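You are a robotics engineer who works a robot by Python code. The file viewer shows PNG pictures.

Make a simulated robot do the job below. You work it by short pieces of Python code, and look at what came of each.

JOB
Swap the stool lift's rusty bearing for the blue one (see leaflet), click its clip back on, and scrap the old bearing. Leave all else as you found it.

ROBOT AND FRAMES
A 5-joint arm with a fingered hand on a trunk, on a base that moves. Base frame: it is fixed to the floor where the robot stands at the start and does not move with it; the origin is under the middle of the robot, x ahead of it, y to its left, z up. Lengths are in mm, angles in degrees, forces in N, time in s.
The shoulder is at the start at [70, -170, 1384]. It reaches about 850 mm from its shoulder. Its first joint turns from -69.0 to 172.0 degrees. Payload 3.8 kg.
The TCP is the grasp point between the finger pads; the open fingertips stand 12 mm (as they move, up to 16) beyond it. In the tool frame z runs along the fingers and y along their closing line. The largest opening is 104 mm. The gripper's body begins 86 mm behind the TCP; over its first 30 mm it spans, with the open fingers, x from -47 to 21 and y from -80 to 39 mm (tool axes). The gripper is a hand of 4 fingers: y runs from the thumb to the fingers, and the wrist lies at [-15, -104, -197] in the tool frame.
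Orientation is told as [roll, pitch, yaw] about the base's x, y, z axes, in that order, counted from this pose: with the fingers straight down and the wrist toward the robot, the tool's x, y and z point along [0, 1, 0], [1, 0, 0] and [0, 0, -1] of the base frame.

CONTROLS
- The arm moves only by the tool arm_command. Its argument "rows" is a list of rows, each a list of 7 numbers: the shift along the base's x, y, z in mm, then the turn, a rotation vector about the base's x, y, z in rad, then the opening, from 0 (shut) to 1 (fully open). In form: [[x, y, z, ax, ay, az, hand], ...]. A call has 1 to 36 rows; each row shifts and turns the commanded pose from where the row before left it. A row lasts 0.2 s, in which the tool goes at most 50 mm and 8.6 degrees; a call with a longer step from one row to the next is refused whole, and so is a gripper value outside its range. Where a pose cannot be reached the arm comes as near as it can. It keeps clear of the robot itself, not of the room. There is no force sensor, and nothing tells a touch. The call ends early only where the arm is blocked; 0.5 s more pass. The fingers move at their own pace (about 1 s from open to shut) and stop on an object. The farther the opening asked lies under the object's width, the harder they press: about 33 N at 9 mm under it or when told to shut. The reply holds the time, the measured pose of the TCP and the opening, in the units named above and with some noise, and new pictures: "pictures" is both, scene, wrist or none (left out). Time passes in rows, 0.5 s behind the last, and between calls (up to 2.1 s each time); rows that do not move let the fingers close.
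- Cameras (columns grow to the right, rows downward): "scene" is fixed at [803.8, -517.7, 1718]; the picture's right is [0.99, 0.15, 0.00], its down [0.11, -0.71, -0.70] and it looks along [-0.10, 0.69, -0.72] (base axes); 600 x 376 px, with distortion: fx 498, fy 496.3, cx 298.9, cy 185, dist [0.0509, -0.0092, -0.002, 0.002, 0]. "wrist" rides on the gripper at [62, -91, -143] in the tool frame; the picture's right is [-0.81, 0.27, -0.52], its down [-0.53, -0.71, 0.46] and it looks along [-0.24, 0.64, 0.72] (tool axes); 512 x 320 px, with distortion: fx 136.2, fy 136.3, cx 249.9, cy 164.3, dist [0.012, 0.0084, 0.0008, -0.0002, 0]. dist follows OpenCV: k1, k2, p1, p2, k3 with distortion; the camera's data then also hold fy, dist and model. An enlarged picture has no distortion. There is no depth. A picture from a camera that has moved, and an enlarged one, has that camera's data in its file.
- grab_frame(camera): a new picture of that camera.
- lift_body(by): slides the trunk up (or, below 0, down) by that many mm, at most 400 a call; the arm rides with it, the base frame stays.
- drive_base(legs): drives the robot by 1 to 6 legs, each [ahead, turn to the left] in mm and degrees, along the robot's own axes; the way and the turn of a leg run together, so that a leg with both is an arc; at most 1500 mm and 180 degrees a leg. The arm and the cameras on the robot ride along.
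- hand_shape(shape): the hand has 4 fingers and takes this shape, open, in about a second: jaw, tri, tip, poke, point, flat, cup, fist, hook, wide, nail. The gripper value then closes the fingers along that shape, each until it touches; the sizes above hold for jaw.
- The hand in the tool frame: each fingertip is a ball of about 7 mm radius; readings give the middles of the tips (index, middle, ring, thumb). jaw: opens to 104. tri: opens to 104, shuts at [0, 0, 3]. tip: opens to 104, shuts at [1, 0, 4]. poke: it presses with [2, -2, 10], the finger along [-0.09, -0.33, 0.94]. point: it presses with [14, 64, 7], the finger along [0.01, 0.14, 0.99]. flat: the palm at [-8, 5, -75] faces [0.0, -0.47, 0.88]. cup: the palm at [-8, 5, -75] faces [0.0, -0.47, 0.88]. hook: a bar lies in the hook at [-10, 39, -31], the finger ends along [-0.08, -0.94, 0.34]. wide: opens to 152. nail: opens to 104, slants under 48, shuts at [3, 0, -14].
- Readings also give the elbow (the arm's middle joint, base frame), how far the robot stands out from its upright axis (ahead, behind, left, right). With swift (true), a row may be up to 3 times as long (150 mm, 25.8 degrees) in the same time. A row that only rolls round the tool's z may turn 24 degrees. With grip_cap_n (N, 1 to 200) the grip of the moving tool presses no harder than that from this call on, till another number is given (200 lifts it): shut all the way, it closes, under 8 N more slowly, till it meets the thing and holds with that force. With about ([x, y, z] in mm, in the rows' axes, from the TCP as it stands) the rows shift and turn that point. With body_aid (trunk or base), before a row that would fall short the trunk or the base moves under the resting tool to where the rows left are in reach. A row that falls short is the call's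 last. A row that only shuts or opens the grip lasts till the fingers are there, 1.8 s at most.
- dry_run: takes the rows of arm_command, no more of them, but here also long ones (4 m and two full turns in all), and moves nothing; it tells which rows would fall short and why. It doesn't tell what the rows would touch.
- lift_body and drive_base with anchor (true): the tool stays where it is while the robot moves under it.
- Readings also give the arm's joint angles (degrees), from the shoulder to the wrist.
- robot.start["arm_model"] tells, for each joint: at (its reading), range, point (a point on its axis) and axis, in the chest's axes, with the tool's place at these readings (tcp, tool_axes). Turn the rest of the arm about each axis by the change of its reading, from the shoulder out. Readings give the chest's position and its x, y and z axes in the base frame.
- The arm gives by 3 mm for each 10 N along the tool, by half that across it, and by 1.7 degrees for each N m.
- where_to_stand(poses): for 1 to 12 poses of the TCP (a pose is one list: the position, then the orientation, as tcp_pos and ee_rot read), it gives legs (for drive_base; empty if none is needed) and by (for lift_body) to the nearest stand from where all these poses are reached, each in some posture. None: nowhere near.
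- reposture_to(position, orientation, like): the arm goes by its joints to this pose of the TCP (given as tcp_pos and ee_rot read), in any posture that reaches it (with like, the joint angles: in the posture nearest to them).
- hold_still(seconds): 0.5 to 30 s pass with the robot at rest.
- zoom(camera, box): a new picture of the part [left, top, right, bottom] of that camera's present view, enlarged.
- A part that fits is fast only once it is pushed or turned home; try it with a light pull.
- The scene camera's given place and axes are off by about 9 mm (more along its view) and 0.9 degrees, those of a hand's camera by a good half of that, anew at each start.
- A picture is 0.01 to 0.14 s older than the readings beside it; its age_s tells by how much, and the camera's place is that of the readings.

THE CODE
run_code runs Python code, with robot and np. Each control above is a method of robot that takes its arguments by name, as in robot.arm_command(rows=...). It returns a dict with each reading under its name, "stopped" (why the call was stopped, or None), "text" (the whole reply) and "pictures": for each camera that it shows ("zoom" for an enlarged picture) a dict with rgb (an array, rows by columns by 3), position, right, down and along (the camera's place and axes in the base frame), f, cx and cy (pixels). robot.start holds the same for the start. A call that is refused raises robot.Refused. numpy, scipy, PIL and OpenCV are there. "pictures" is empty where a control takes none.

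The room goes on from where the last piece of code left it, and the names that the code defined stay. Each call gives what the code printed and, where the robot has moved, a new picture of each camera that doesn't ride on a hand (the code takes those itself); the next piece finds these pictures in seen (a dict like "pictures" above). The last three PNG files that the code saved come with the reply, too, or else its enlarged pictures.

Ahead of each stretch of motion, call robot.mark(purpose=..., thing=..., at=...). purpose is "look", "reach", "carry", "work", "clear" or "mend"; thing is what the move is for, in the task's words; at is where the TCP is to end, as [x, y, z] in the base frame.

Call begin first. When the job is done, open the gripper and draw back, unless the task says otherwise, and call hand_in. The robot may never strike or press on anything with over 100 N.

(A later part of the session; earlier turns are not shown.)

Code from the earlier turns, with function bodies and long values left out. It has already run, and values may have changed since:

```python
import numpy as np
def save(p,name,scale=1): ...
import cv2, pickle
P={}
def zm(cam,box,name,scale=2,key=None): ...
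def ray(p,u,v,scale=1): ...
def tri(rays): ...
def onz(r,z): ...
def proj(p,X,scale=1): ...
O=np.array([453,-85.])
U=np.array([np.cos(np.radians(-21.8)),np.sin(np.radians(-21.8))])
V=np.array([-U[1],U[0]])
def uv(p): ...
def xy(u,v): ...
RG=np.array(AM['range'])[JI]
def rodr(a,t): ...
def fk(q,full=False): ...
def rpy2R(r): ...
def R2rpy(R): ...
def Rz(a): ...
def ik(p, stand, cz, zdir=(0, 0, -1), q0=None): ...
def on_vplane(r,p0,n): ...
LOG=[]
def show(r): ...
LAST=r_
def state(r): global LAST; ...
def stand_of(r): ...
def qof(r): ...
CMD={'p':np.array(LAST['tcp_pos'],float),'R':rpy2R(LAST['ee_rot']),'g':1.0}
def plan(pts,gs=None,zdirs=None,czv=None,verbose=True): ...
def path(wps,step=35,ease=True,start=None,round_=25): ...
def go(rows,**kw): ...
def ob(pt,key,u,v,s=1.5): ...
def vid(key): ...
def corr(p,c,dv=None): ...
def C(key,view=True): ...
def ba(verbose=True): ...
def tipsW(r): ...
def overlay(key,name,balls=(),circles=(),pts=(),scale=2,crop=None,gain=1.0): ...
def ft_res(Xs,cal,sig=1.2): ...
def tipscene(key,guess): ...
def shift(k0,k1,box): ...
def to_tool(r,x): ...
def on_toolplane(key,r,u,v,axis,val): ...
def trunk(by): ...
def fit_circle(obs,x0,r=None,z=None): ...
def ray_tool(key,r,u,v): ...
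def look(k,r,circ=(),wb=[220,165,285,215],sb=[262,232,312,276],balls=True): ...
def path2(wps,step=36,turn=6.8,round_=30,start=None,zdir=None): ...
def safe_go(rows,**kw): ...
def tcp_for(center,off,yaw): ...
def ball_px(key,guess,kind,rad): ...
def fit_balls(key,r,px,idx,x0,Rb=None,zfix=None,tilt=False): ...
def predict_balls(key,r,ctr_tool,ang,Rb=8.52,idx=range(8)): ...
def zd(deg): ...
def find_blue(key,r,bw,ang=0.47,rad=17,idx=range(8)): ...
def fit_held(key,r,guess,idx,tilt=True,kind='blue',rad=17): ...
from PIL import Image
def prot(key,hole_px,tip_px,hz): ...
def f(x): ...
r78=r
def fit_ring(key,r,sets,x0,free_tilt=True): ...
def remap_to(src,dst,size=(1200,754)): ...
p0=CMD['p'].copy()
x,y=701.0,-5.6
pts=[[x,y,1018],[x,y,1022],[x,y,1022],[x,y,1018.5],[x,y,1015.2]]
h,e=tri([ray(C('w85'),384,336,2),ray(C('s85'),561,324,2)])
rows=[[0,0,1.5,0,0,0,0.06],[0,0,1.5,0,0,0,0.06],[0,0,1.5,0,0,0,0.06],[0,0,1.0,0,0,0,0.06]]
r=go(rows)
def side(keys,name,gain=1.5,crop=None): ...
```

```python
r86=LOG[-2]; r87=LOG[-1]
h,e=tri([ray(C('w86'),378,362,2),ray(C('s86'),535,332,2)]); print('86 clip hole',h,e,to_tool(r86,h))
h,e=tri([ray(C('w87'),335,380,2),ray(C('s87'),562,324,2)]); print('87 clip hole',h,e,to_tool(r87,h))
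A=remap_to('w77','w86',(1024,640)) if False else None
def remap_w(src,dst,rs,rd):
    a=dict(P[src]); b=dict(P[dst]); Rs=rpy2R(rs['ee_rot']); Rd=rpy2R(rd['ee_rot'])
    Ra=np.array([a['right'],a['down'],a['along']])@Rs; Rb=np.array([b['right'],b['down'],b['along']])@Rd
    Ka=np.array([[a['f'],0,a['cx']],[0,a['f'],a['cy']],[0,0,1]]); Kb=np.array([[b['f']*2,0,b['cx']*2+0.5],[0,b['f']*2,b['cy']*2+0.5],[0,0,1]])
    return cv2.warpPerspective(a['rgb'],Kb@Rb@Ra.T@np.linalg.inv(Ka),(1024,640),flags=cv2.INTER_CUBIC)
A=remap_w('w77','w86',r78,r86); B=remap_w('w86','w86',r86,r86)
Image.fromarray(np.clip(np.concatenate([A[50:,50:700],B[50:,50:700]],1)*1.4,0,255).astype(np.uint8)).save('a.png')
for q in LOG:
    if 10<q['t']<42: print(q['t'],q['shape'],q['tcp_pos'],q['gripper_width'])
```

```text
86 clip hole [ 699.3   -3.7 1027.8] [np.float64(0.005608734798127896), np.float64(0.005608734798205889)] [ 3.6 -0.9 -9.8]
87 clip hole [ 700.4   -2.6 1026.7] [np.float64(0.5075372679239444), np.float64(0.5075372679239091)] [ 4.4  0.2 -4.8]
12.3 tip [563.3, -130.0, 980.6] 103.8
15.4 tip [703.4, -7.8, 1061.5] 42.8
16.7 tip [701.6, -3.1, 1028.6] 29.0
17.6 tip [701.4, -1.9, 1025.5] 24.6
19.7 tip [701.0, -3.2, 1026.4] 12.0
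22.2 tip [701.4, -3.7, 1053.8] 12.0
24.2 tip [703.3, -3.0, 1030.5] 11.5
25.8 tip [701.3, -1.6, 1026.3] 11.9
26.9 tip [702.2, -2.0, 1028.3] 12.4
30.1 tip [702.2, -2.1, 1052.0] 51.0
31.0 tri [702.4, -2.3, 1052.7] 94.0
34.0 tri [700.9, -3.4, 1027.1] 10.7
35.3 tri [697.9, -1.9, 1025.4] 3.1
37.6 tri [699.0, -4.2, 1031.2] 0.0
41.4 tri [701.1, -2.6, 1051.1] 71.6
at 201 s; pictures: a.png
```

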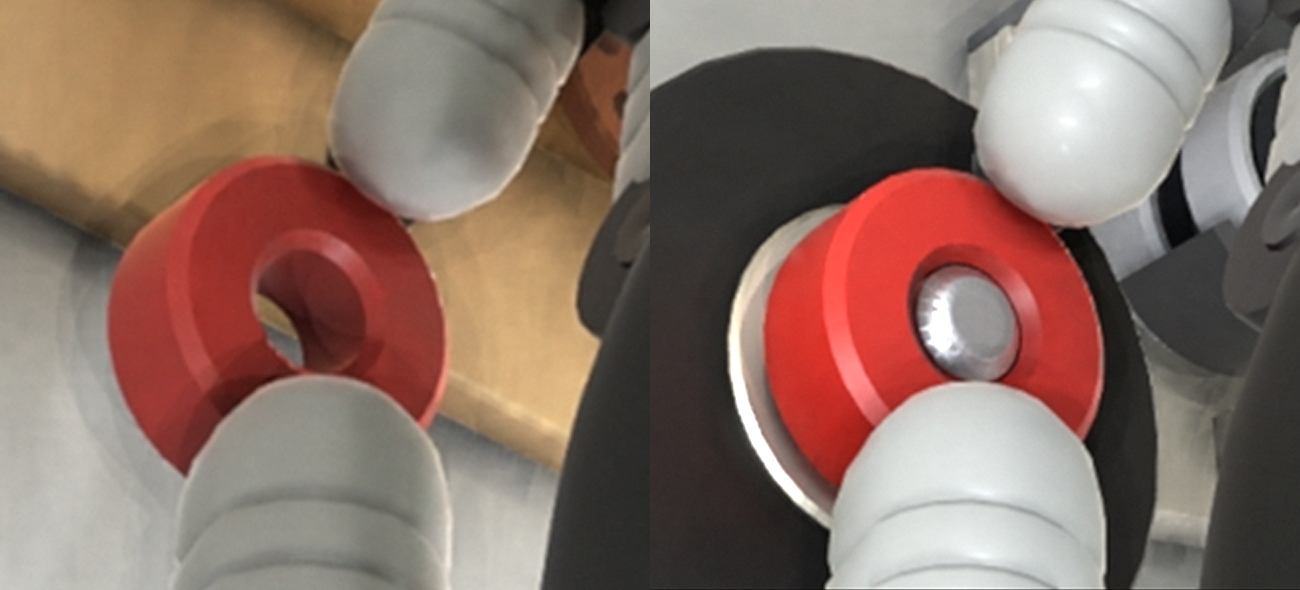

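```python
x,y=700.2,-4.8
pts=[[x,y,1021.5],[x,y,1021.5],[x,y,1016],[x,y,1011],[x,y,1008.8]]
rows=plan(pts,[0.2,0.29,0.29,0.29,0.29])+[[0,0,0,0,0,0,0.08],[0,0,0,0,0,0,0.08]]
r=go(rows,grip_cap_n=6)
look('88',r,[],wb=[238,168,282,202],sb=[272,238,302,264],balls=False)
zm('scene',[268,290,308,325],'x.png',key='s88b')
```

```text
rows 5 ik worst 0.0 end q [ 11.4  11.7 120.5 -96.7  19.3] yaw 48.1 max step 5.5 max turn 0.2
cmd [ 700.2   -4.8 1008.8] [ 0.   0.  48.1] | meas [703.3, -5.8, 1009.9] [-0.1, -0.4, 48.0] w 15.4 chest z 1361.4 t 204.5 stopped None
tips [[3.0, 14.8, -13.4], [-8.4, -3.0, -58.3], [-24.7, -5.2, -64.4], [2.8, -16.9, -15.6]] ["joints allow a turn about the tool's z of: [0.0, 0.0]"]
at 205 s; pictures: scene, a.png, b.png, x.png
```

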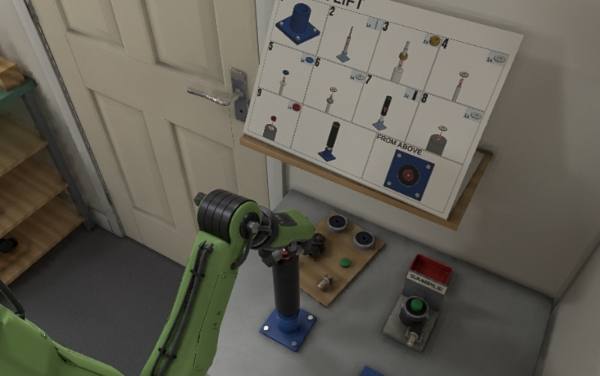

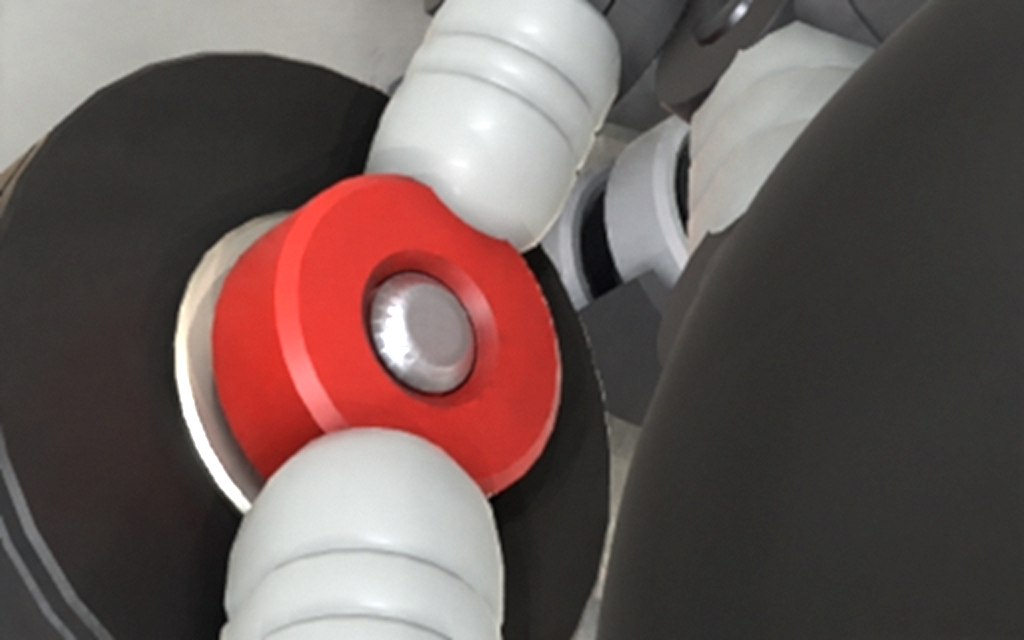

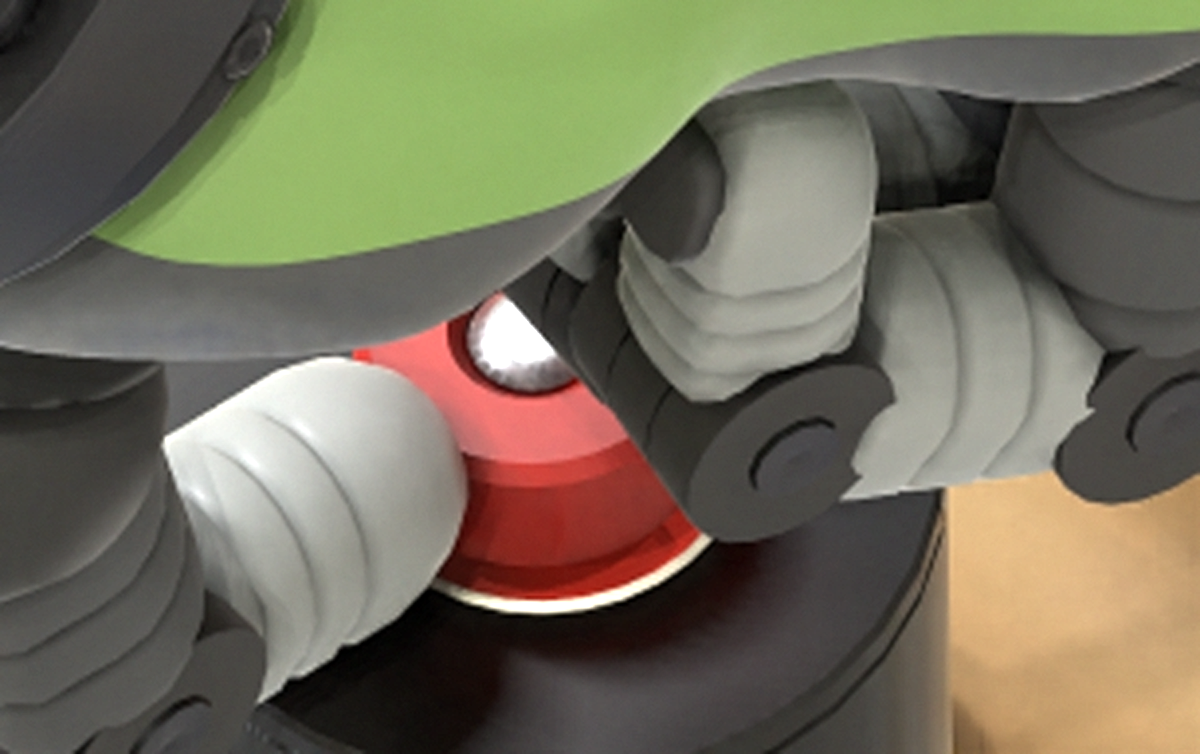

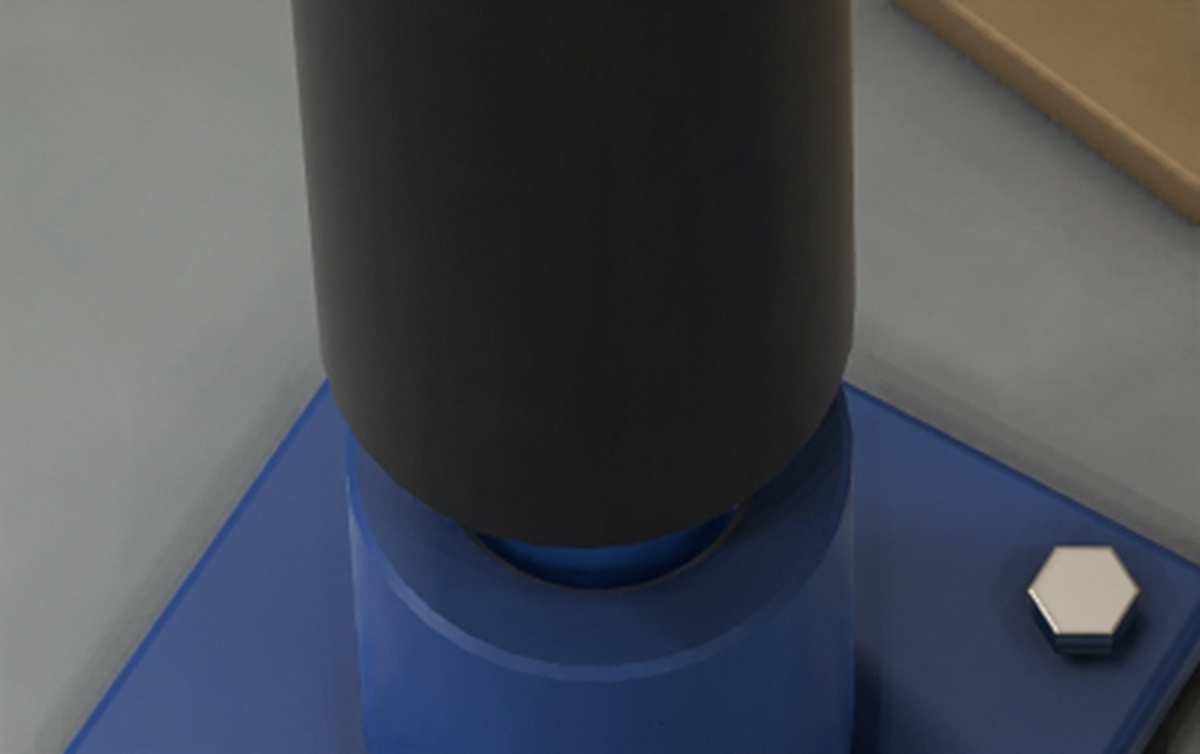

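```python
rows=[[0,0,1.5,0,0,0,0.08],[0,0,1.8,0,0,0,0.08],[0,0,1.7,0,0,0,0.08]]
r=go(rows)
look('89',r,[],wb=[238,168,282,202],sb=[272,238,302,264],balls=False)
zm('scene',[268,290,308,325],'x.png',key='s89b')
side(['w88','w89'],'a.png',1.4,(50,50,700,640)); side(['s88','s89'],'b.png',1.6,(200,100,1000,754)); side(['s88b','s89b'],'c.png',1.6,(300,100,900,754))
```

```text
cmd [ 700.2   -4.8 1013.8] [ 0.   0.  48.1] | meas [701.6, -4.9, 1011.5] [-0.3, -0.2, 47.9] w 14.4 chest z 1361.2 t 205.3 stopped None
tips [[2.8, 14.5, -13.2], [-8.8, -1.9, -58.9], [-25.2, -4.1, -65.6], [1.9, -17.2, -14.9]] ["joints allow a turn about the tool's z of: [0.0, 0.0]"]
at 205 s; pictures: scene, a.png, b.png, c.png
```

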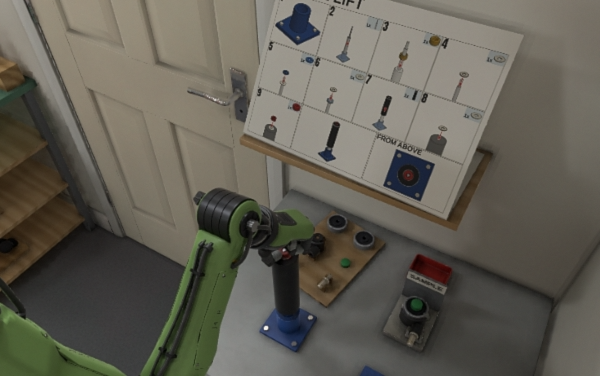

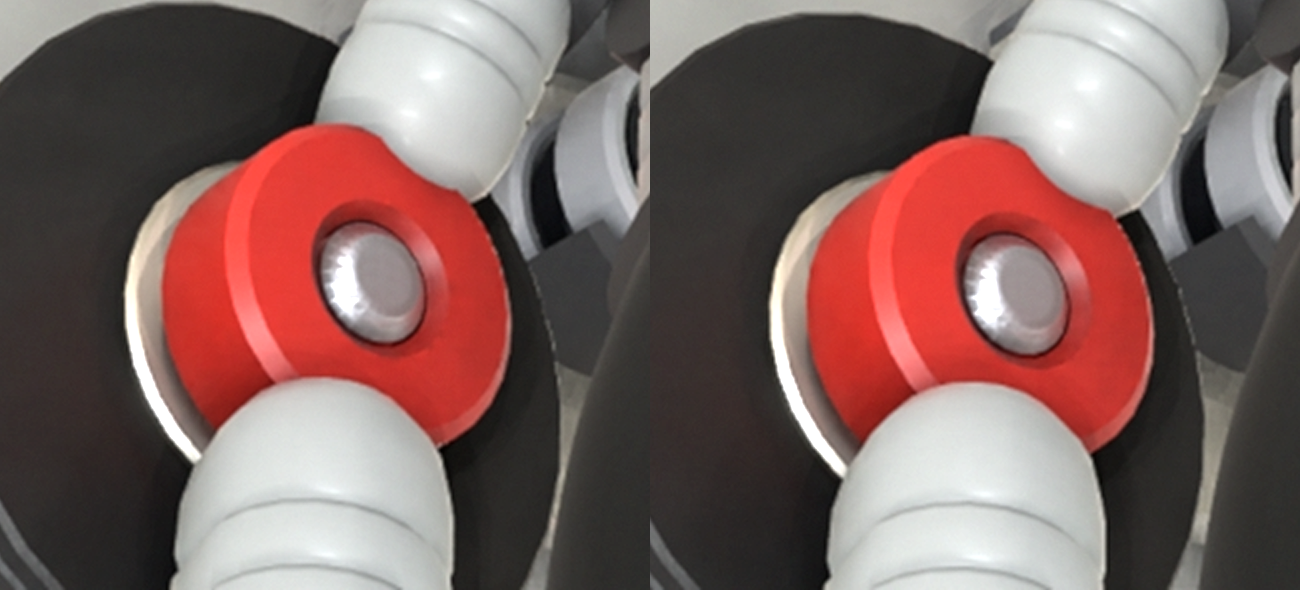

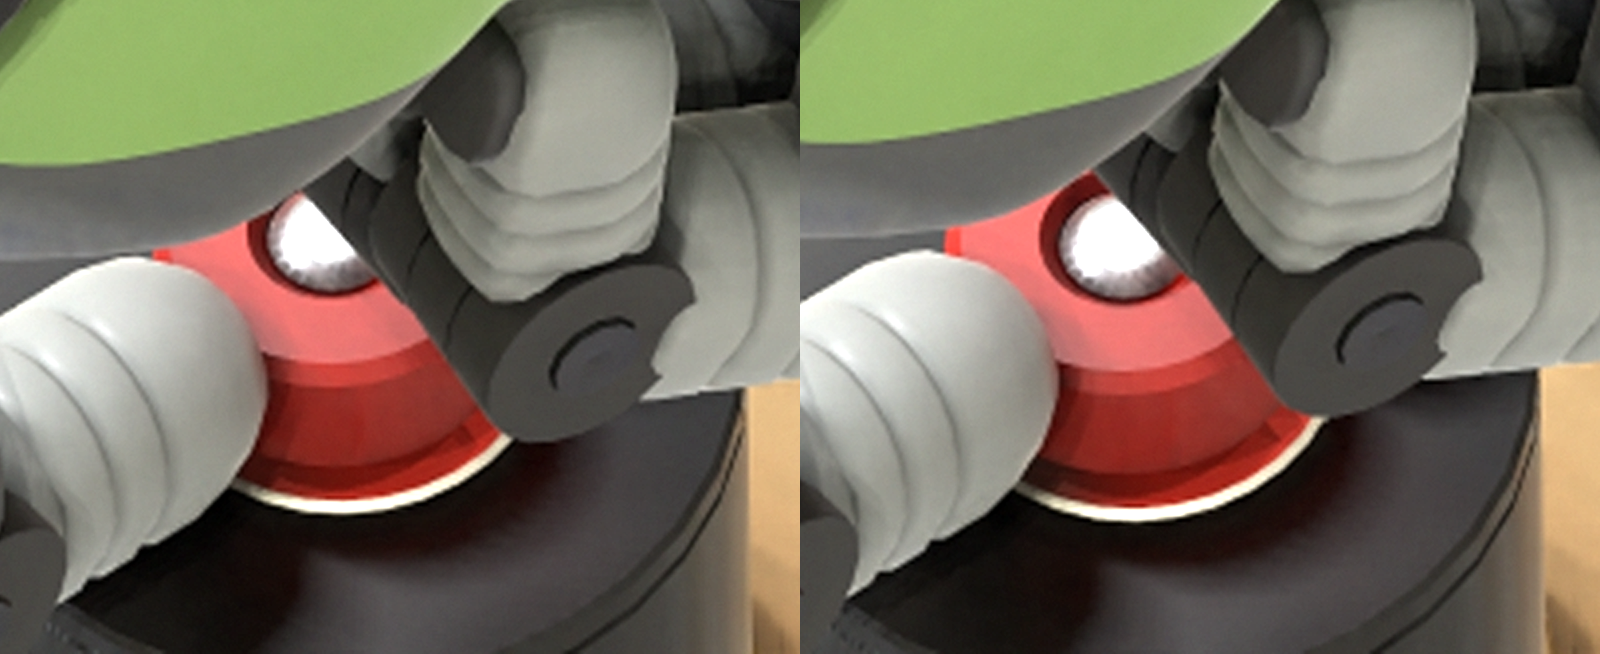

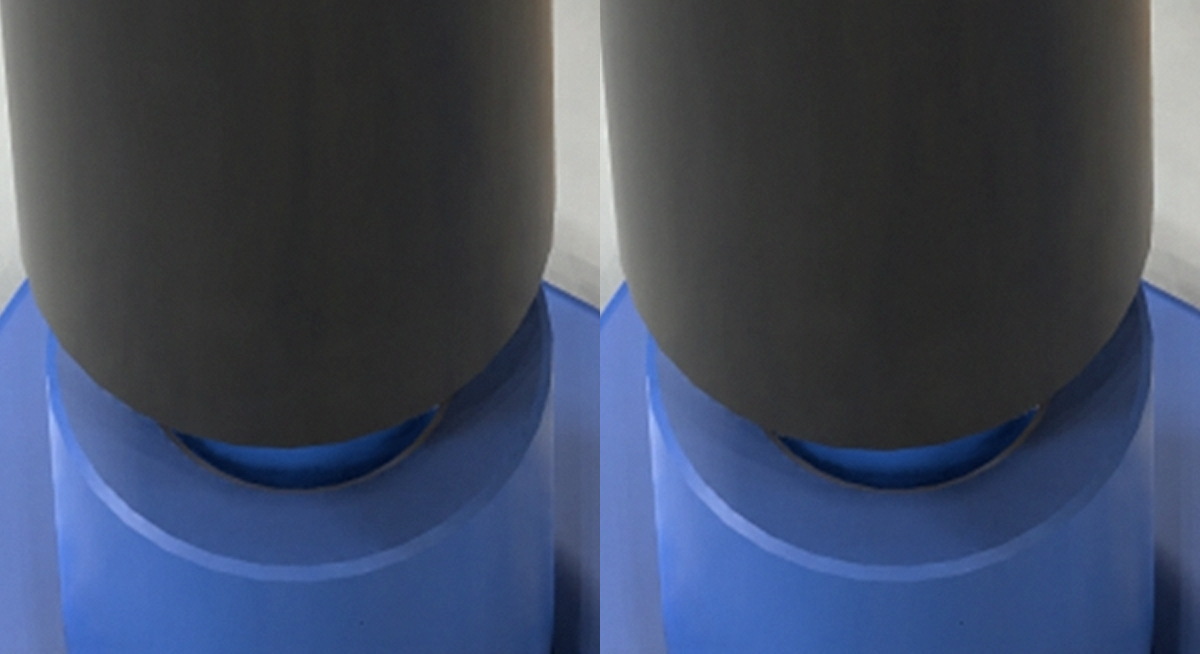

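```python
robot.mark(purpose='clear',thing='red clip',at=[703,-5,1050])
x,y=700.2,-4.8
pts=[[x,y,1011],[x,y,1011],[x,y,1019],[x+1,y-0.5,1034],[x+3,y-1.5,1046],[x+5,y-2.5,1051]]
r=go(plan(pts,[0.2,0.3,0.3,0.3,0.3,0.3]))
zm('scene',[272,238,302,264],'x.png',key='s90')
A=remap_to('s_top','s83'); B=remap_to('s90','s83')
Image.fromarray(np.clip(np.concatenate([A[80:754,130:1000],B[80:754,130:1000]],1)*1.6,0,255).astype(np.uint8)).save('a.png')
zm('scene',[395,245,465,300],'b.png',key='s91')
zm('wrist',[232,140,282,180],'c.png',key='w91')
```

```text
rows 6 ik worst 0.0 end q [  16.3   12.9  124.1 -105.6   20.8] yaw 45.5 max step 15.0 max turn 0.9
cmd [ 705.2   -7.3 1051. ] [-0.   0.  45.5] | meas [707.7, -5.1, 1051.6] [0.0, -0.5, 45.4] w 30.4 chest z 1361.3 t 207.3 stopped None
tips [[1.7, 22.3, -13.0], [-8.5, -3.9, -46.9], [-24.9, -6.6, -55.8], [0.8, -22.5, -15.3]] ["joints allow a turn about the tool's z of: [0.0, 0.0]"]
at 207 s; pictures: scene, a.png, b.png, c.png
```

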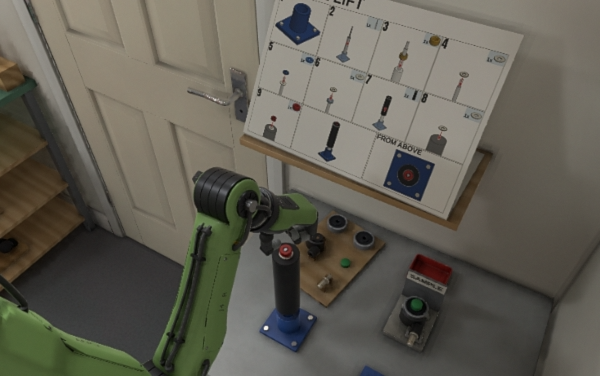

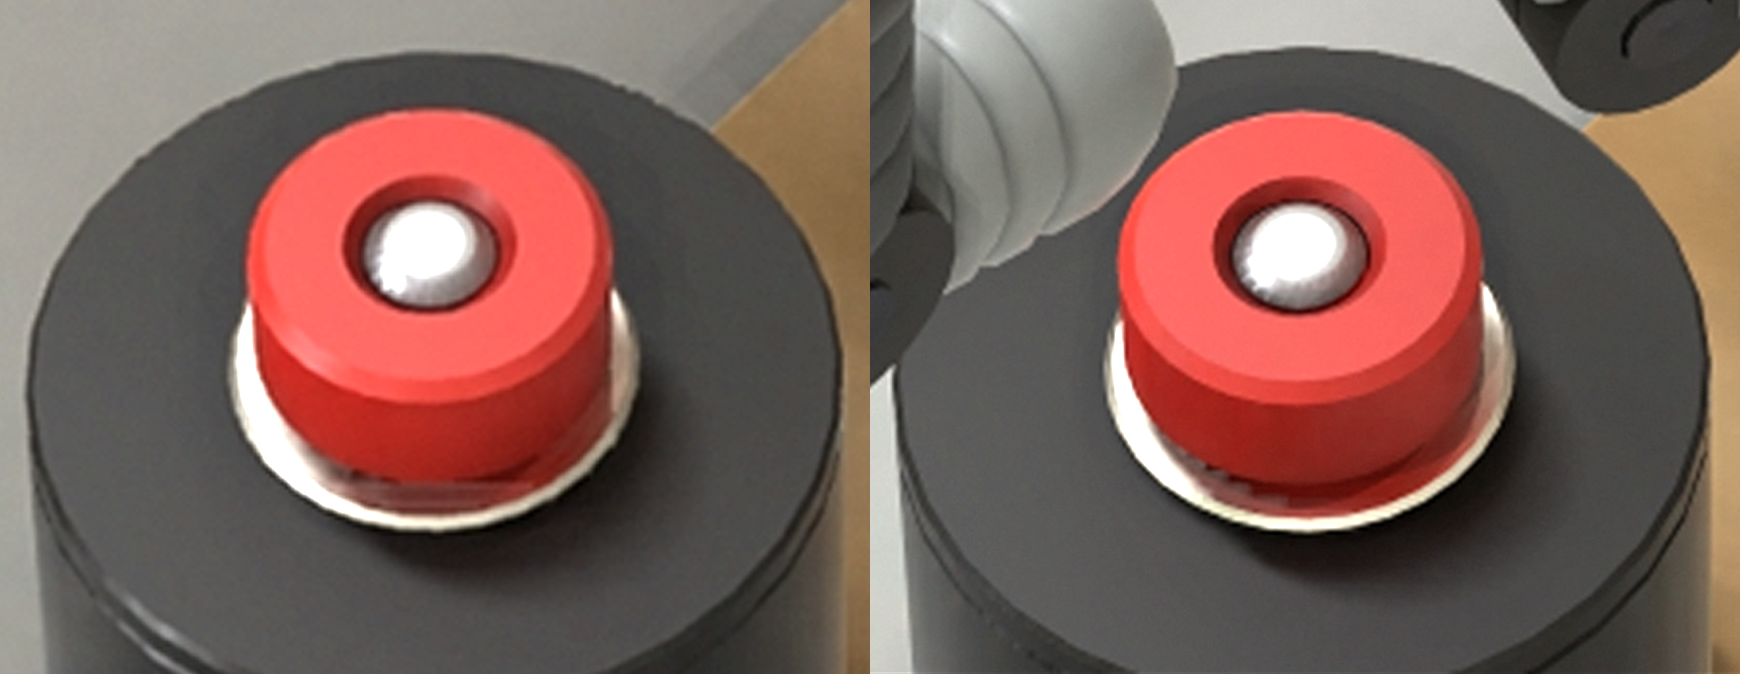

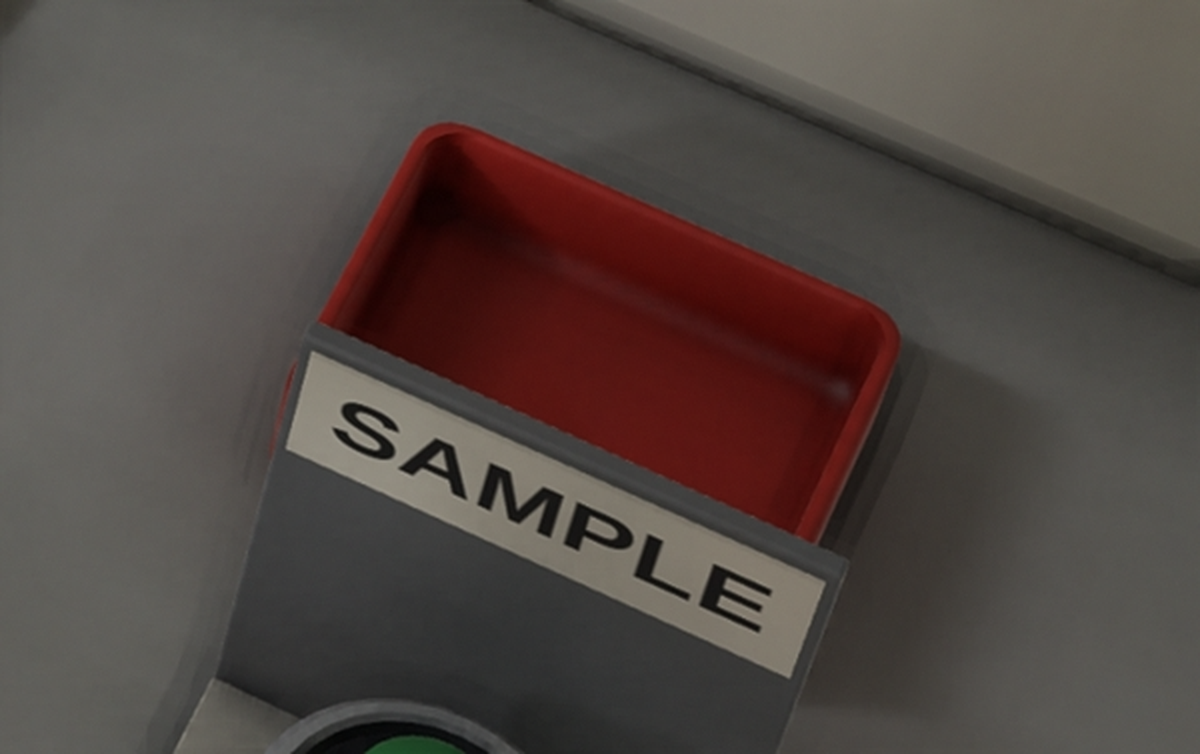

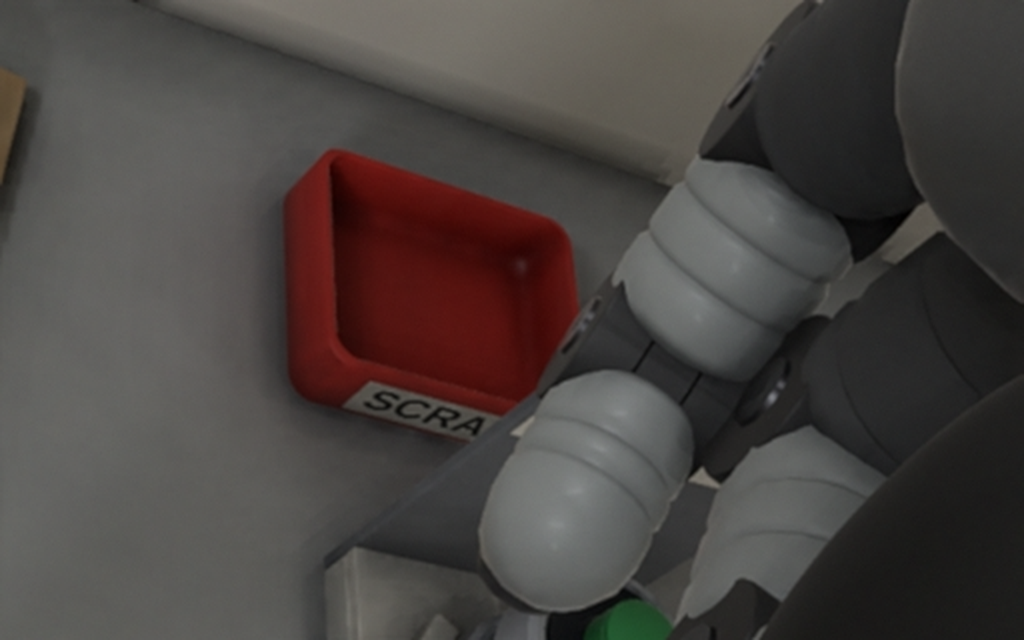

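```python
def uvz(p): return np.r_[uv(p[:2]),p[2]].round(1)
for nm,a,b in [('BL',(333,155),(440,128)),('BR',(560,227),(892,322)),('sign foot L',(358,548),(218,678))]:
    x,e=tri([ray(C('w91'),*a,2),ray(C('s91'),*b,2)]); print(nm,x,uvz(x),np.round(e,1))
for zz in (785,790,795):
    print(zz,[uvz(onz(ray(C('w91'),*p,2),zz)) for p in [(333,155),(560,227),(335,362),(520,408)]],[uvz(onz(ray(C('s91'),*p,2),zz)) for p in [(440,128),(892,322),(297,365)]])
print('foot',[uvz(onz(ray(C('w91'),*p,2),760.3)) for p in [(286,200),(296,392),(450,437)]])
print('wall foot',[uvz(onz(ray(C('w91'),*p,2),760.3)) for p in [(140,2),(660,182)]],[uvz(onz(ray(C('s91'),*p,2),760.3)) for p in [(540,3),(1190,280)]])
f=x
o=ray(C('s91'),315,327,2); t,e=tri([o,(f,np.array([0,0,1.]))]); print('sign top L',uvz(t),e)
print('sign top R',uvz(onz(ray(C('s91'),847,563,2),t[2])))
w=robot.grab_frame(camera='wrist')['pictures']['wrist']; save(w,'a.png',2); P['w92']=w
save(P['w71f'],'b.png',2)
print(RG); print(robot.start['arm_model'])
```

```text
BL [968.8 206.6 786.8] [370.6 462.3 786.8] [0.8 0.8]
BR [1042.7  179.7  784.2] [449.2 464.8 784.2] [0.8 0.8]
sign foot L [933.8  98.9 777. ] [378.1 349.3 777. ] [1. 1.]
785 [array([371.5, 462.8, 785. ]), array([448.2, 463. , 785. ]), array([368.7, 396. , 785. ]), array([427., 397., 785.])] [array([370.3, 464.7, 785. ]), array([449.2, 465.2, 785. ]), array([367.5, 407.3, 785. ])]
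790 [array([368.3, 458.5, 790. ]), array([444.1, 458.6, 790. ]), array([365.6, 392.4, 790. ]), array([423.2, 393.5, 790. ])] [array([370.9, 460.8, 790. ]), array([449.4, 461.2, 790. ]), array([368.1, 403.7, 790. ])]
795 [array([365.2, 454.1, 795. ]), array([440. , 454.3, 795. ]), array([362.4, 388.9, 795. ]), array([419.3, 389.9, 795. ])] [array([371.5, 456.9, 795. ]), array([449.6, 457.3, 795. ]), array([368.8, 400.1, 795. ])]
foot [array([370.7, 463. , 760.3]), array([371.4, 400.6, 760.3]), array([420.6, 398.8, 760.3])]
wall foot [array([325.2, 516.9, 760.3]), array([512.4, 515.9, 760.3])] [array([372.5, 518.8, 760.3]), array([489.2, 518.7, 760.3])]
sign top L [378.5 349.4 875.7] [np.float64(0.3805298838634517), np.float64(0.38052988386369935)]
sign top R [460.9 349.8 875.7]
[[ -66.  170.]
 [ -23.  147.]
 [   2.  144.]
 [-115.  115.]
 [-172.  172.]]
{'at': [-22.93, 1.06, 0.0, 143.55, 0.0, -83.61, 0.9], 'range': [[-66.0, 170.0], [-23.0, 147.0], [0.0, 0.0], [2.0, 144.0], [0.0, 0.0], [-115.0, 115.0], [-172.0, 172.0]], 'point': [[70.0, -100.2, 0.1], [70.0, -169.4, 0.1], [30.3, -171.3, -93.7], [-34.9, -175.7, -324.1], [58.2, -174.7, -303.4], [224.1, -171.8, -205.3], [257.2, -172.3, -249.2]], 'axis': [[0.0, -1.0, 0.0001], [-0.921, 0.0, 0.3895], [0.0, 0.0, 0.0], [0.0072, -0.9998, 0.0171], [0.0, 0.0, 0.0], [0.0072, -0.9998, 0.0171], [0.602, -0.0094, -0.7985]], 'slides': [False, False, False, False, False, False, False], 'tcp': [328.6, -158.9, -402.6], 'tool_axes': [[0.0053, 1.0, -0.0077], [1.0, -0.0053, 0.0002], [0.0002, -0.0077, -1.0]]}
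at 207 s; pictures: a.png, b.png
```

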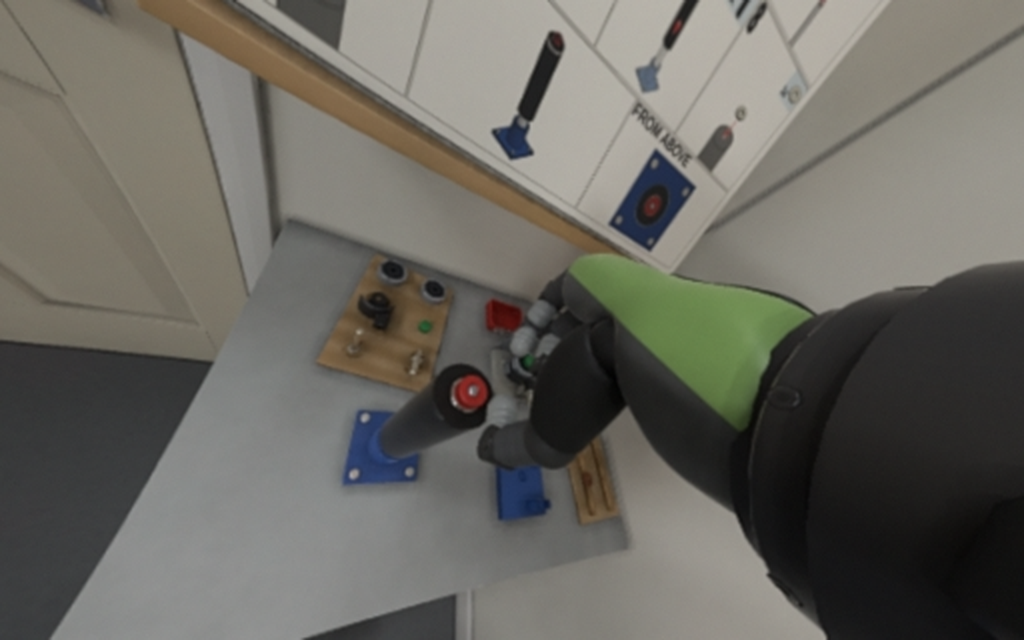

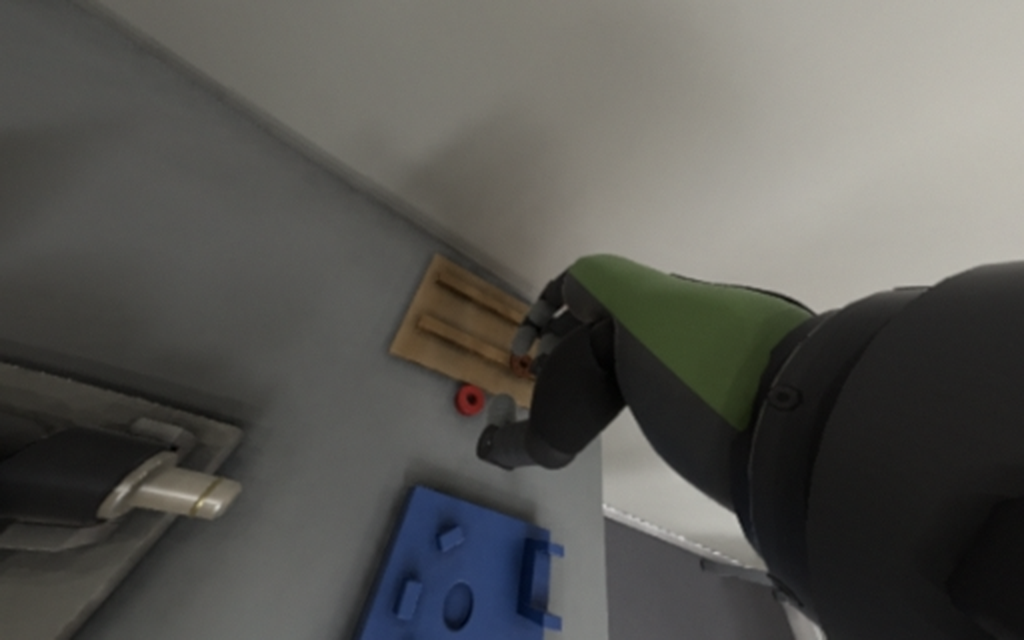

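```python
zm('scene',[420,140,510,240],'a.png',key='s93'); overlay('s93','a.png',gain=1.7)
zm('wrist',[270,95,345,145],'b.png',key='w93'); overlay('w93','b.png',gain=1.5)
zm('scene',[175,160,335,270],'c.png',key='s94'); 
st,cz=stand_of(LAST); t,R,pts=fk(qof(LAST),True); Rb=Rz(st[2])
W=[Rb@a+[st[0],st[1],cz] for a in pts]; print(np.round(W,1)); r=LAST
overlay('s94','c.png',[(W[-2],40),(W[-1],40)],gain=1.5)
```

```text
[[ 405.1 -344.1 1361.4]
 [ 468.3 -372.1 1361.4]
 [ 588.2 -293.2 1052.3]
 [ 643.5  -93.3 1247.6]
 [ 667.   -69.5 1204. ]]
at 207 s; pictures: a.png, b.png, c.png
```

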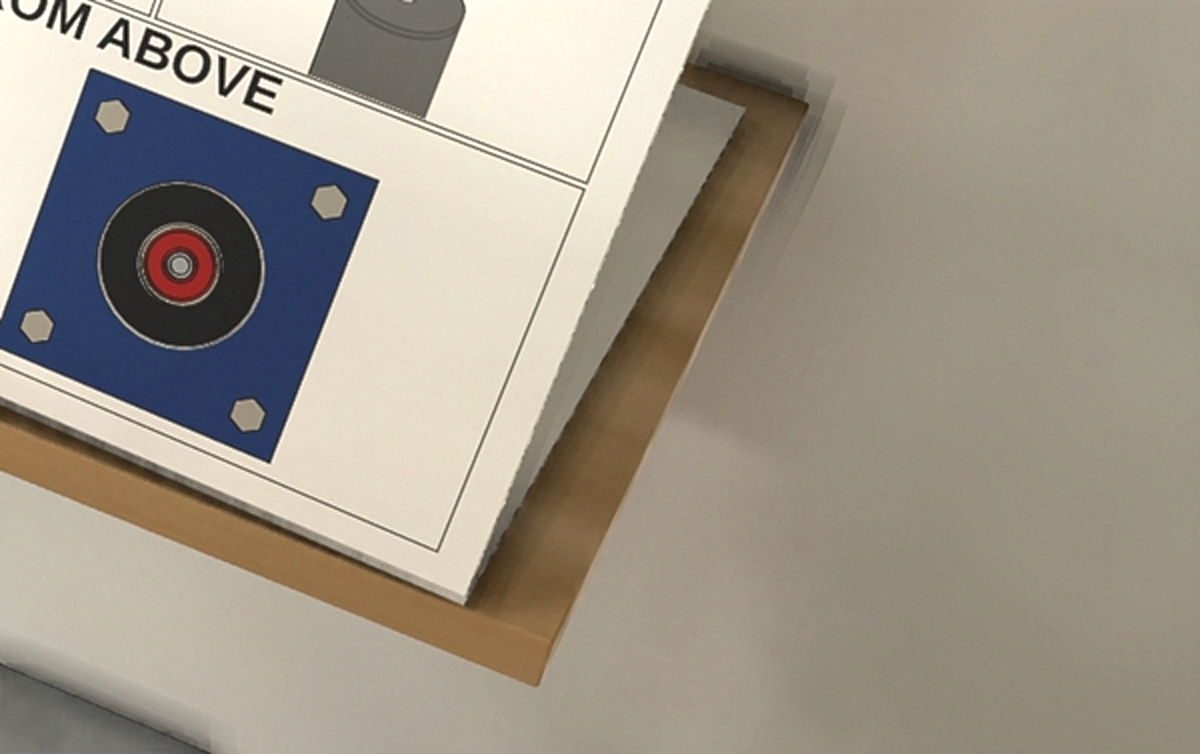

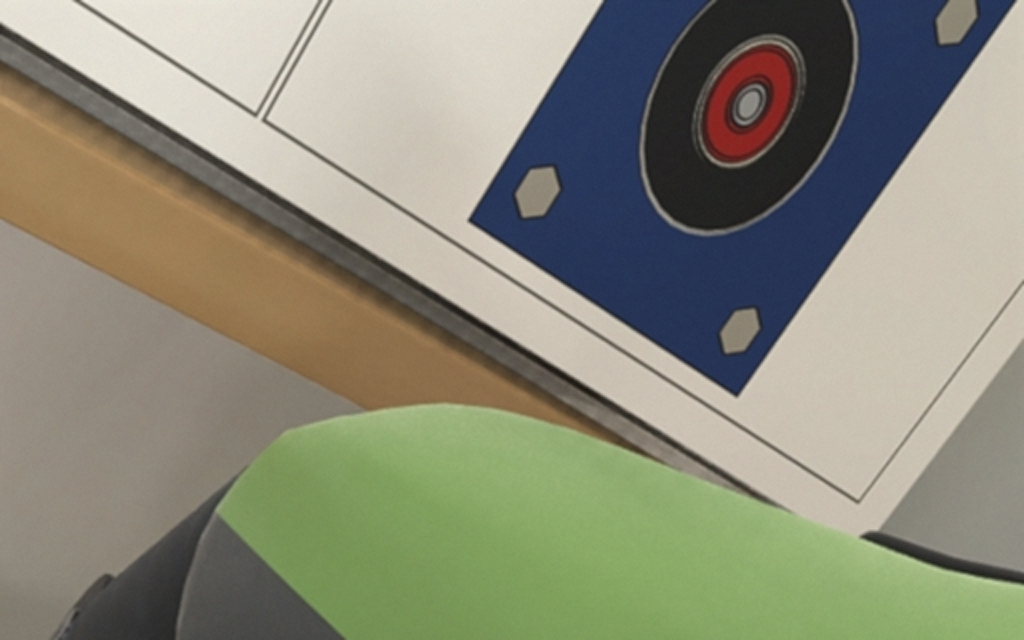

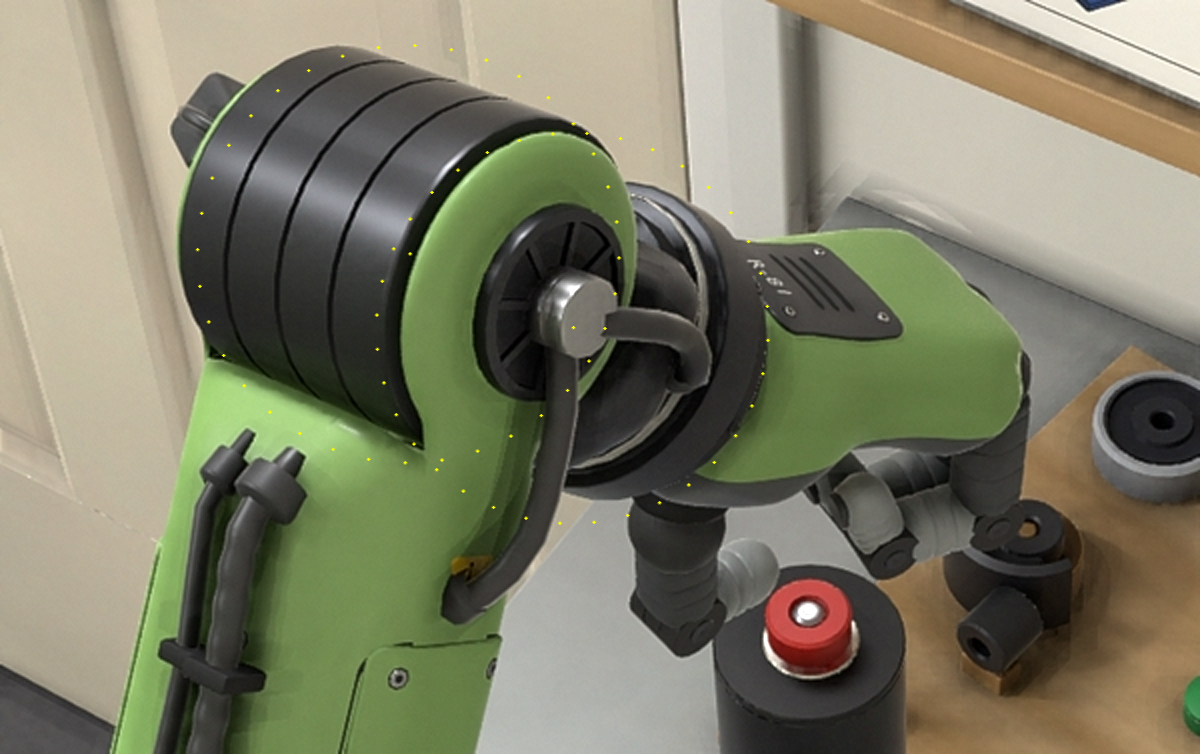

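```python
b=on_vplane(ray(C('s93'),808,103,2),np.r_[xy(0,517),0],np.r_[V,0]); print('back top',uvz(b))
f=onz(ray(C('s93'),551,638,2),b[2]); print('front top',uvz(f))
t,e=tri([ray(C('s93'),538,686,2),(f,np.array([0,0,1.]))]); print('front bottom',uvz(t),e)
for p in [(0,218),(365,410)]: print('w bottom',uvz(on_vplane(ray(C('w93'),*p,2),f,np.r_[V,0])))
for p in [(0,92),(520,385)]: print('w top',uvz(on_vplane(ray(C('w93'),*p,2),f,np.r_[V,0])))
print([(k,np.round(P[k]['position']).tolist(),round(P[k]['f'])) for k in P if k[0]=='w' and P[k]['position'][2]<1080 and P[k]['f']<500])
```

```text
back top [ 443.3  517.  1091.1]
front top [ 442.9  314.3 1091.1]
front bottom [ 443.3  314.4 1074.9] [np.float64(0.3724279120257197), np.float64(0.37242791202580805)]
w bottom [ 239.2  314.3 1074.1]
w bottom [ 316.4  314.3 1073.8]
w top [ 226.5  314.3 1090.2]
w top [ 334.9  314.3 1090.2]
[('w24', [517.0, -10.0, 1071.0], 462), ('w35f', [677.0, -148.0, 910.0], 136), ('w35b', [677.0, -148.0, 910.0], 441), ('w42f', [997.0, -84.0, 950.0], 136), ('w42r', [997.0, -84.0, 950.0], 365), ('w46f', [1007.0, -60.0, 923.0], 136), ('w71f', [941.0, -50.0, 951.0], 136)]
at 207 s; pictures: none, as the robot has not moved
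```

```python
overlay('w35f','a.png',[],[],[np.r_[xy(u,v),z] for u,v,z in [(443,314,1074),(443,517,1074),(410,431,785),(378,349,876),(461,349,876)]],gain=1.6)
print(robot.start['text'] if 'text' in robot.start else robot.start.keys())
```

```text
t: 0.0
tcp_pos: [329.2, -159.2, 980.8]
ee_rot: [-0.4, 0.1, -0.3]
gripper_width: 103.9
shape: jaw
fingertips: [[5.9, 57.6, 3.2], [-11.3, 58.9, 4.2], [-28.5, 59.3, -0.3], [-0.3, -59.6, 1.8]]
joint angles: [-22.9, 1.1, 0.0, 143.5, 0.0, -83.6, 0.9]
elbow: [-34.9, -175.6, 1060.0]
trunk travel left (down, up): [-836.0, 104.0]
robot x, y, heading: [-0.5, 0.0, 0.1]
stands out: [405.0, 272.0, 309.0, 309.0]
chest position: [-0.4, -0.8, 1383.3]
chest axes: [[1.0, 0.0, 0.0], [0.0, 1.0, 0.0001], [0.0, -0.0001, 1.0]]
at 207 s; pictures: a.png
```

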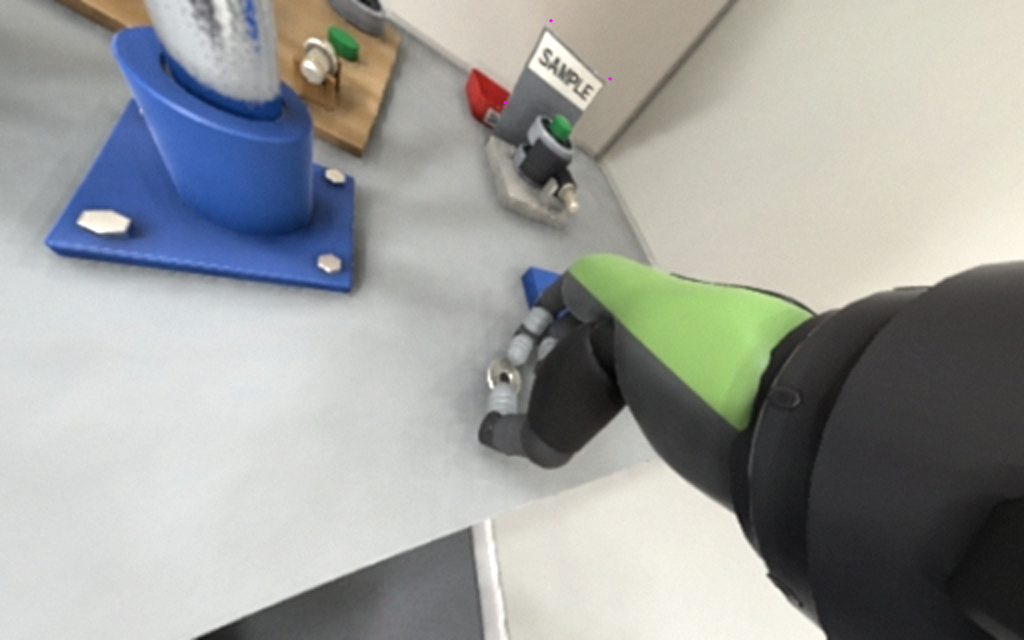

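```python
HS=np.array([[2,-18,-15,8],[2,-42,-21,11],[3,-45,-50,16],[3,-42,-80,27],[3,16,-14,8],[3,36,-19,9],[3,55,-37,10],[3,45,-60,11],[3,33,-85,16],
 [-10,10,-35,12],[-28,10,-35,12],[-10,40,-45,11],[-30,40,-45,12],[-30,25,-85,17],[-13,12,-92,30],[-13,-15,-108,35],[-13,-45,-122,39],[62,-91,-143,22]],float)
BOX={'sign':(378,461,346,357,760,876),'sample':(375,465,215,350,760,850),'bin':(368,452,395,467,760,786),'shelf':(0,444,314,520,1074,1500),
 'back':(-2000,2000,517,900,0,3000),'right':(660,1200,-2000,900,0,3000),'table':(0,680,0,520,700,761),'casters':(40,290,230,480,760,832),'jig':(405,495,40,175,760,806),'rack':(535,650,50,215,760,779)}
RU=uv([700.8,-3.3])
def spheres(q,st,cz):
    t,R,pts=fk(q,True); Rb=Rz(st[2]); off=np.array([st[0],st[1],cz])
    S=[np.r_[Rb@(t+R@h[:3])+off,h[3]] for h in HS]; W=[Rb@a+off for a in pts]
    S+=[np.r_[W[4],42],np.r_[W[3],46]]
    S+=[np.r_[W[3]+(W[2]-W[3])*s,46+14*s] for s in np.linspace(0.12,1,8)]
    S+=[np.r_[W[2]+(W[1]-W[2])*s,62] for s in np.linspace(0.15,1,6)]
    return np.array(S),Rb@t+off,Rb@R
def clear(q,st,cz,skip=()):
    S,t,R=spheres(q,st,cz); p=np.c_[(S[:,:2]-O)@U,(S[:,:2]-O)@V,S[:,2]]; out={}
    for k,b in BOX.items():
        if k in skip: continue
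        lo=np.array(b[0::2]); hi=np.array(b[1::2]); d=np.maximum(lo-p,p-hi)
        dist=np.linalg.norm(np.maximum(d,0),axis=1)+np.minimum(d.max(1),0)-S[:,3]; i=dist.argmin(); out[k]=(round(dist[i],1),int(i))
    dr=np.linalg.norm(p[:,:2]-RU,axis=1)-25; dz=p[:,2]-1029
    dist=np.hypot(np.maximum(dr,0),np.maximum(dz,0))+np.minimum(np.maximum(dr,dz),0)-S[:,3]; i=dist.argmin(); out['lift']=(round(dist[i],1),int(i))
    return out
from scipy.optimize import minimize
def best_drop(st,zb,maxtilt=35,czs=(1000,1100,1200),tgt=(408,431)):
    res=[]
    for cz0 in czs:
        def cost(x):
            q=x[:5]; cz=x[5]; S,t,R=spheres(q,st,cz); b=t+R@[3.5,-1,-7]
            e=np.linalg.norm(b-np.r_[xy(*tgt),zb]); c=clear(q,st,cz,skip=('bin','table'))
            m=-8*np.log(sum(np.exp(-v[0]/8) for v in c.values()))
            tilt=np.degrees(np.arccos(-R[2,2]))
            return 0.3*e*e-min(m,45)+0.15*tilt+2*max(0,tilt-maxtilt)+0.5*max(0,25-q[2])
        q0,e,_,_=ik(np.r_[xy(*tgt),zb],st,cz0,(0.25,0.25,-0.93),np.array([60,20,40,-60,30.]))
        s=minimize(cost,np.r_[q0,cz0],method='Powell',bounds=[*[(a+3,b-3) for a,b in RG],(850,1480)],options=dict(maxiter=40,xtol=1e-2,ftol=1e-4)) if False else minimize(cost,np.r_[q0,cz0],method='SLSQP',bounds=[*[(a+3,b-3) for a,b in RG],(850,1480)],options=dict(maxiter=120,eps=0.2))
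        res.append((s.fun,s.x))
    f,x=min(res,key=lambda a:a[0]); S,t,R=spheres(x[:5],st,x[5]); c=clear(x[:5],st,x[5])
    print('stand',uv(st[:2]).round(),round(st[2]),'cz',round(x[5]),'q',x[:5].round(),'brg',uvz(t+R@[3.5,-1,-7]),'rpy',R2rpy(R).round(),'tilt',round(np.degrees(np.arccos(-R[2,2]))),sorted([(v,k) for k,v in c.items()])[:4])
    return x
st0,_=stand_of(LAST)
for hd in (66,80,95,110):
    for zb in (800,830):
        best_drop([st0[0],st0[1],hd],zb,czs=(1000,1120))
```

```text
stand [ -51. -325.] 66 cz 1004 q [ 57.  22.  53. -55.  15.] brg [407.2 429.9 800.8] rpy [  1. -22.  38.] tilt 22 [((np.float64(-24.0), 16), 'sign'), ((np.float64(-4.4), 3), 'sample'), ((np.float64(2.1), 1), 'bin'), ((np.float64(26.6), 1), 'table')]
stand [ -51. -325.] 66 cz 1001 q [ 60.  23.  54. -58.  16.] brg [408.  432.7 829.1] rpy [  3. -22.  37.] tilt 22 [((np.float64(-8.3), 3), 'sign'), ((np.float64(13.1), 3), 'sample'), ((np.float64(26.9), 24), 'lift'), ((np.float64(29.7), 1), 'bin')]
stand [ -51. -325.] 80 cz 1117 q [ 52.  35.  38. -52.   5.] brg [408.  431.  800.3] rpy [-18.  -8.  50.] tilt 19 [((np.float64(-1.8), 24), 'lift'), ((np.float64(1.8), 16), 'sign'), ((np.float64(11.8), 1), 'bin'), ((np.float64(16.0), 3), 'sample')]
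stand [ -51. -325.] 80 cz 1059 q [ 55.  38.  50. -70.  44.] brg [407.3 430.6 829.3] rpy [10. -7. 14.] tilt 12 [((np.float64(9.6), 24), 'lift'), ((np.float64(12.8), 3), 'sign'), ((np.float64(28.7), 19), 'shelf'), ((np.float64(32.6), 2), 'sample')]
stand [ -51. -325.] 95 cz 1003 q [ 39.  58.  59. -84.  81.] brg [407.8 430.8 800.3] rpy [ 17. -10. -14.] tilt 20 [((np.float64(-8.4), 24), 'lift'), ((np.float64(-7.3), 15), 'sign'), ((np.float64(8.7), 1), 'bin'), ((np.float64(14.7), 15), 'sample')]
stand [ -51. -325.] 95 cz 1000 q [ 42.  59.  61. -86.  77.] brg [408.4 431.3 829.5] rpy [ 17. -11. -13.] tilt 20 [((np.float64(-6.4), 24), 'lift'), ((np.float64(12.7), 15), 'sign'), ((np.float64(32.6), 10), 'sample'), ((np.float64(37.3), 1), 'bin')]
stand [ -51. -325.] 110 cz 1145 q [ 49.  63.   5. -61. 118.] brg [407.7 430.9 800.5] rpy [ 25.   7. -50.] tilt 26 [((np.float64(-38.6), 25), 'lift'), ((np.float64(-14.6), 13), 'sign'), ((np.float64(-7.0), 13), 'sample'), ((np.float64(10.4), 4), 'bin')]
stand [ -51. -325.] 110 cz 1151 q [ 52.  64.   6. -66. 119.] brg [407.9 431.1 830. ] rpy [ 25.  10. -54.] tilt 27 [((np.float64(-16.8), 25), 'lift'), ((np.float64(-12.0), 22), 'shelf'), ((np.float64(-11.2), 13), 'sign'), ((np.float64(6.5), 12), 'sample')]
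at 207 s; pictures: none, as the robot has not moved
```

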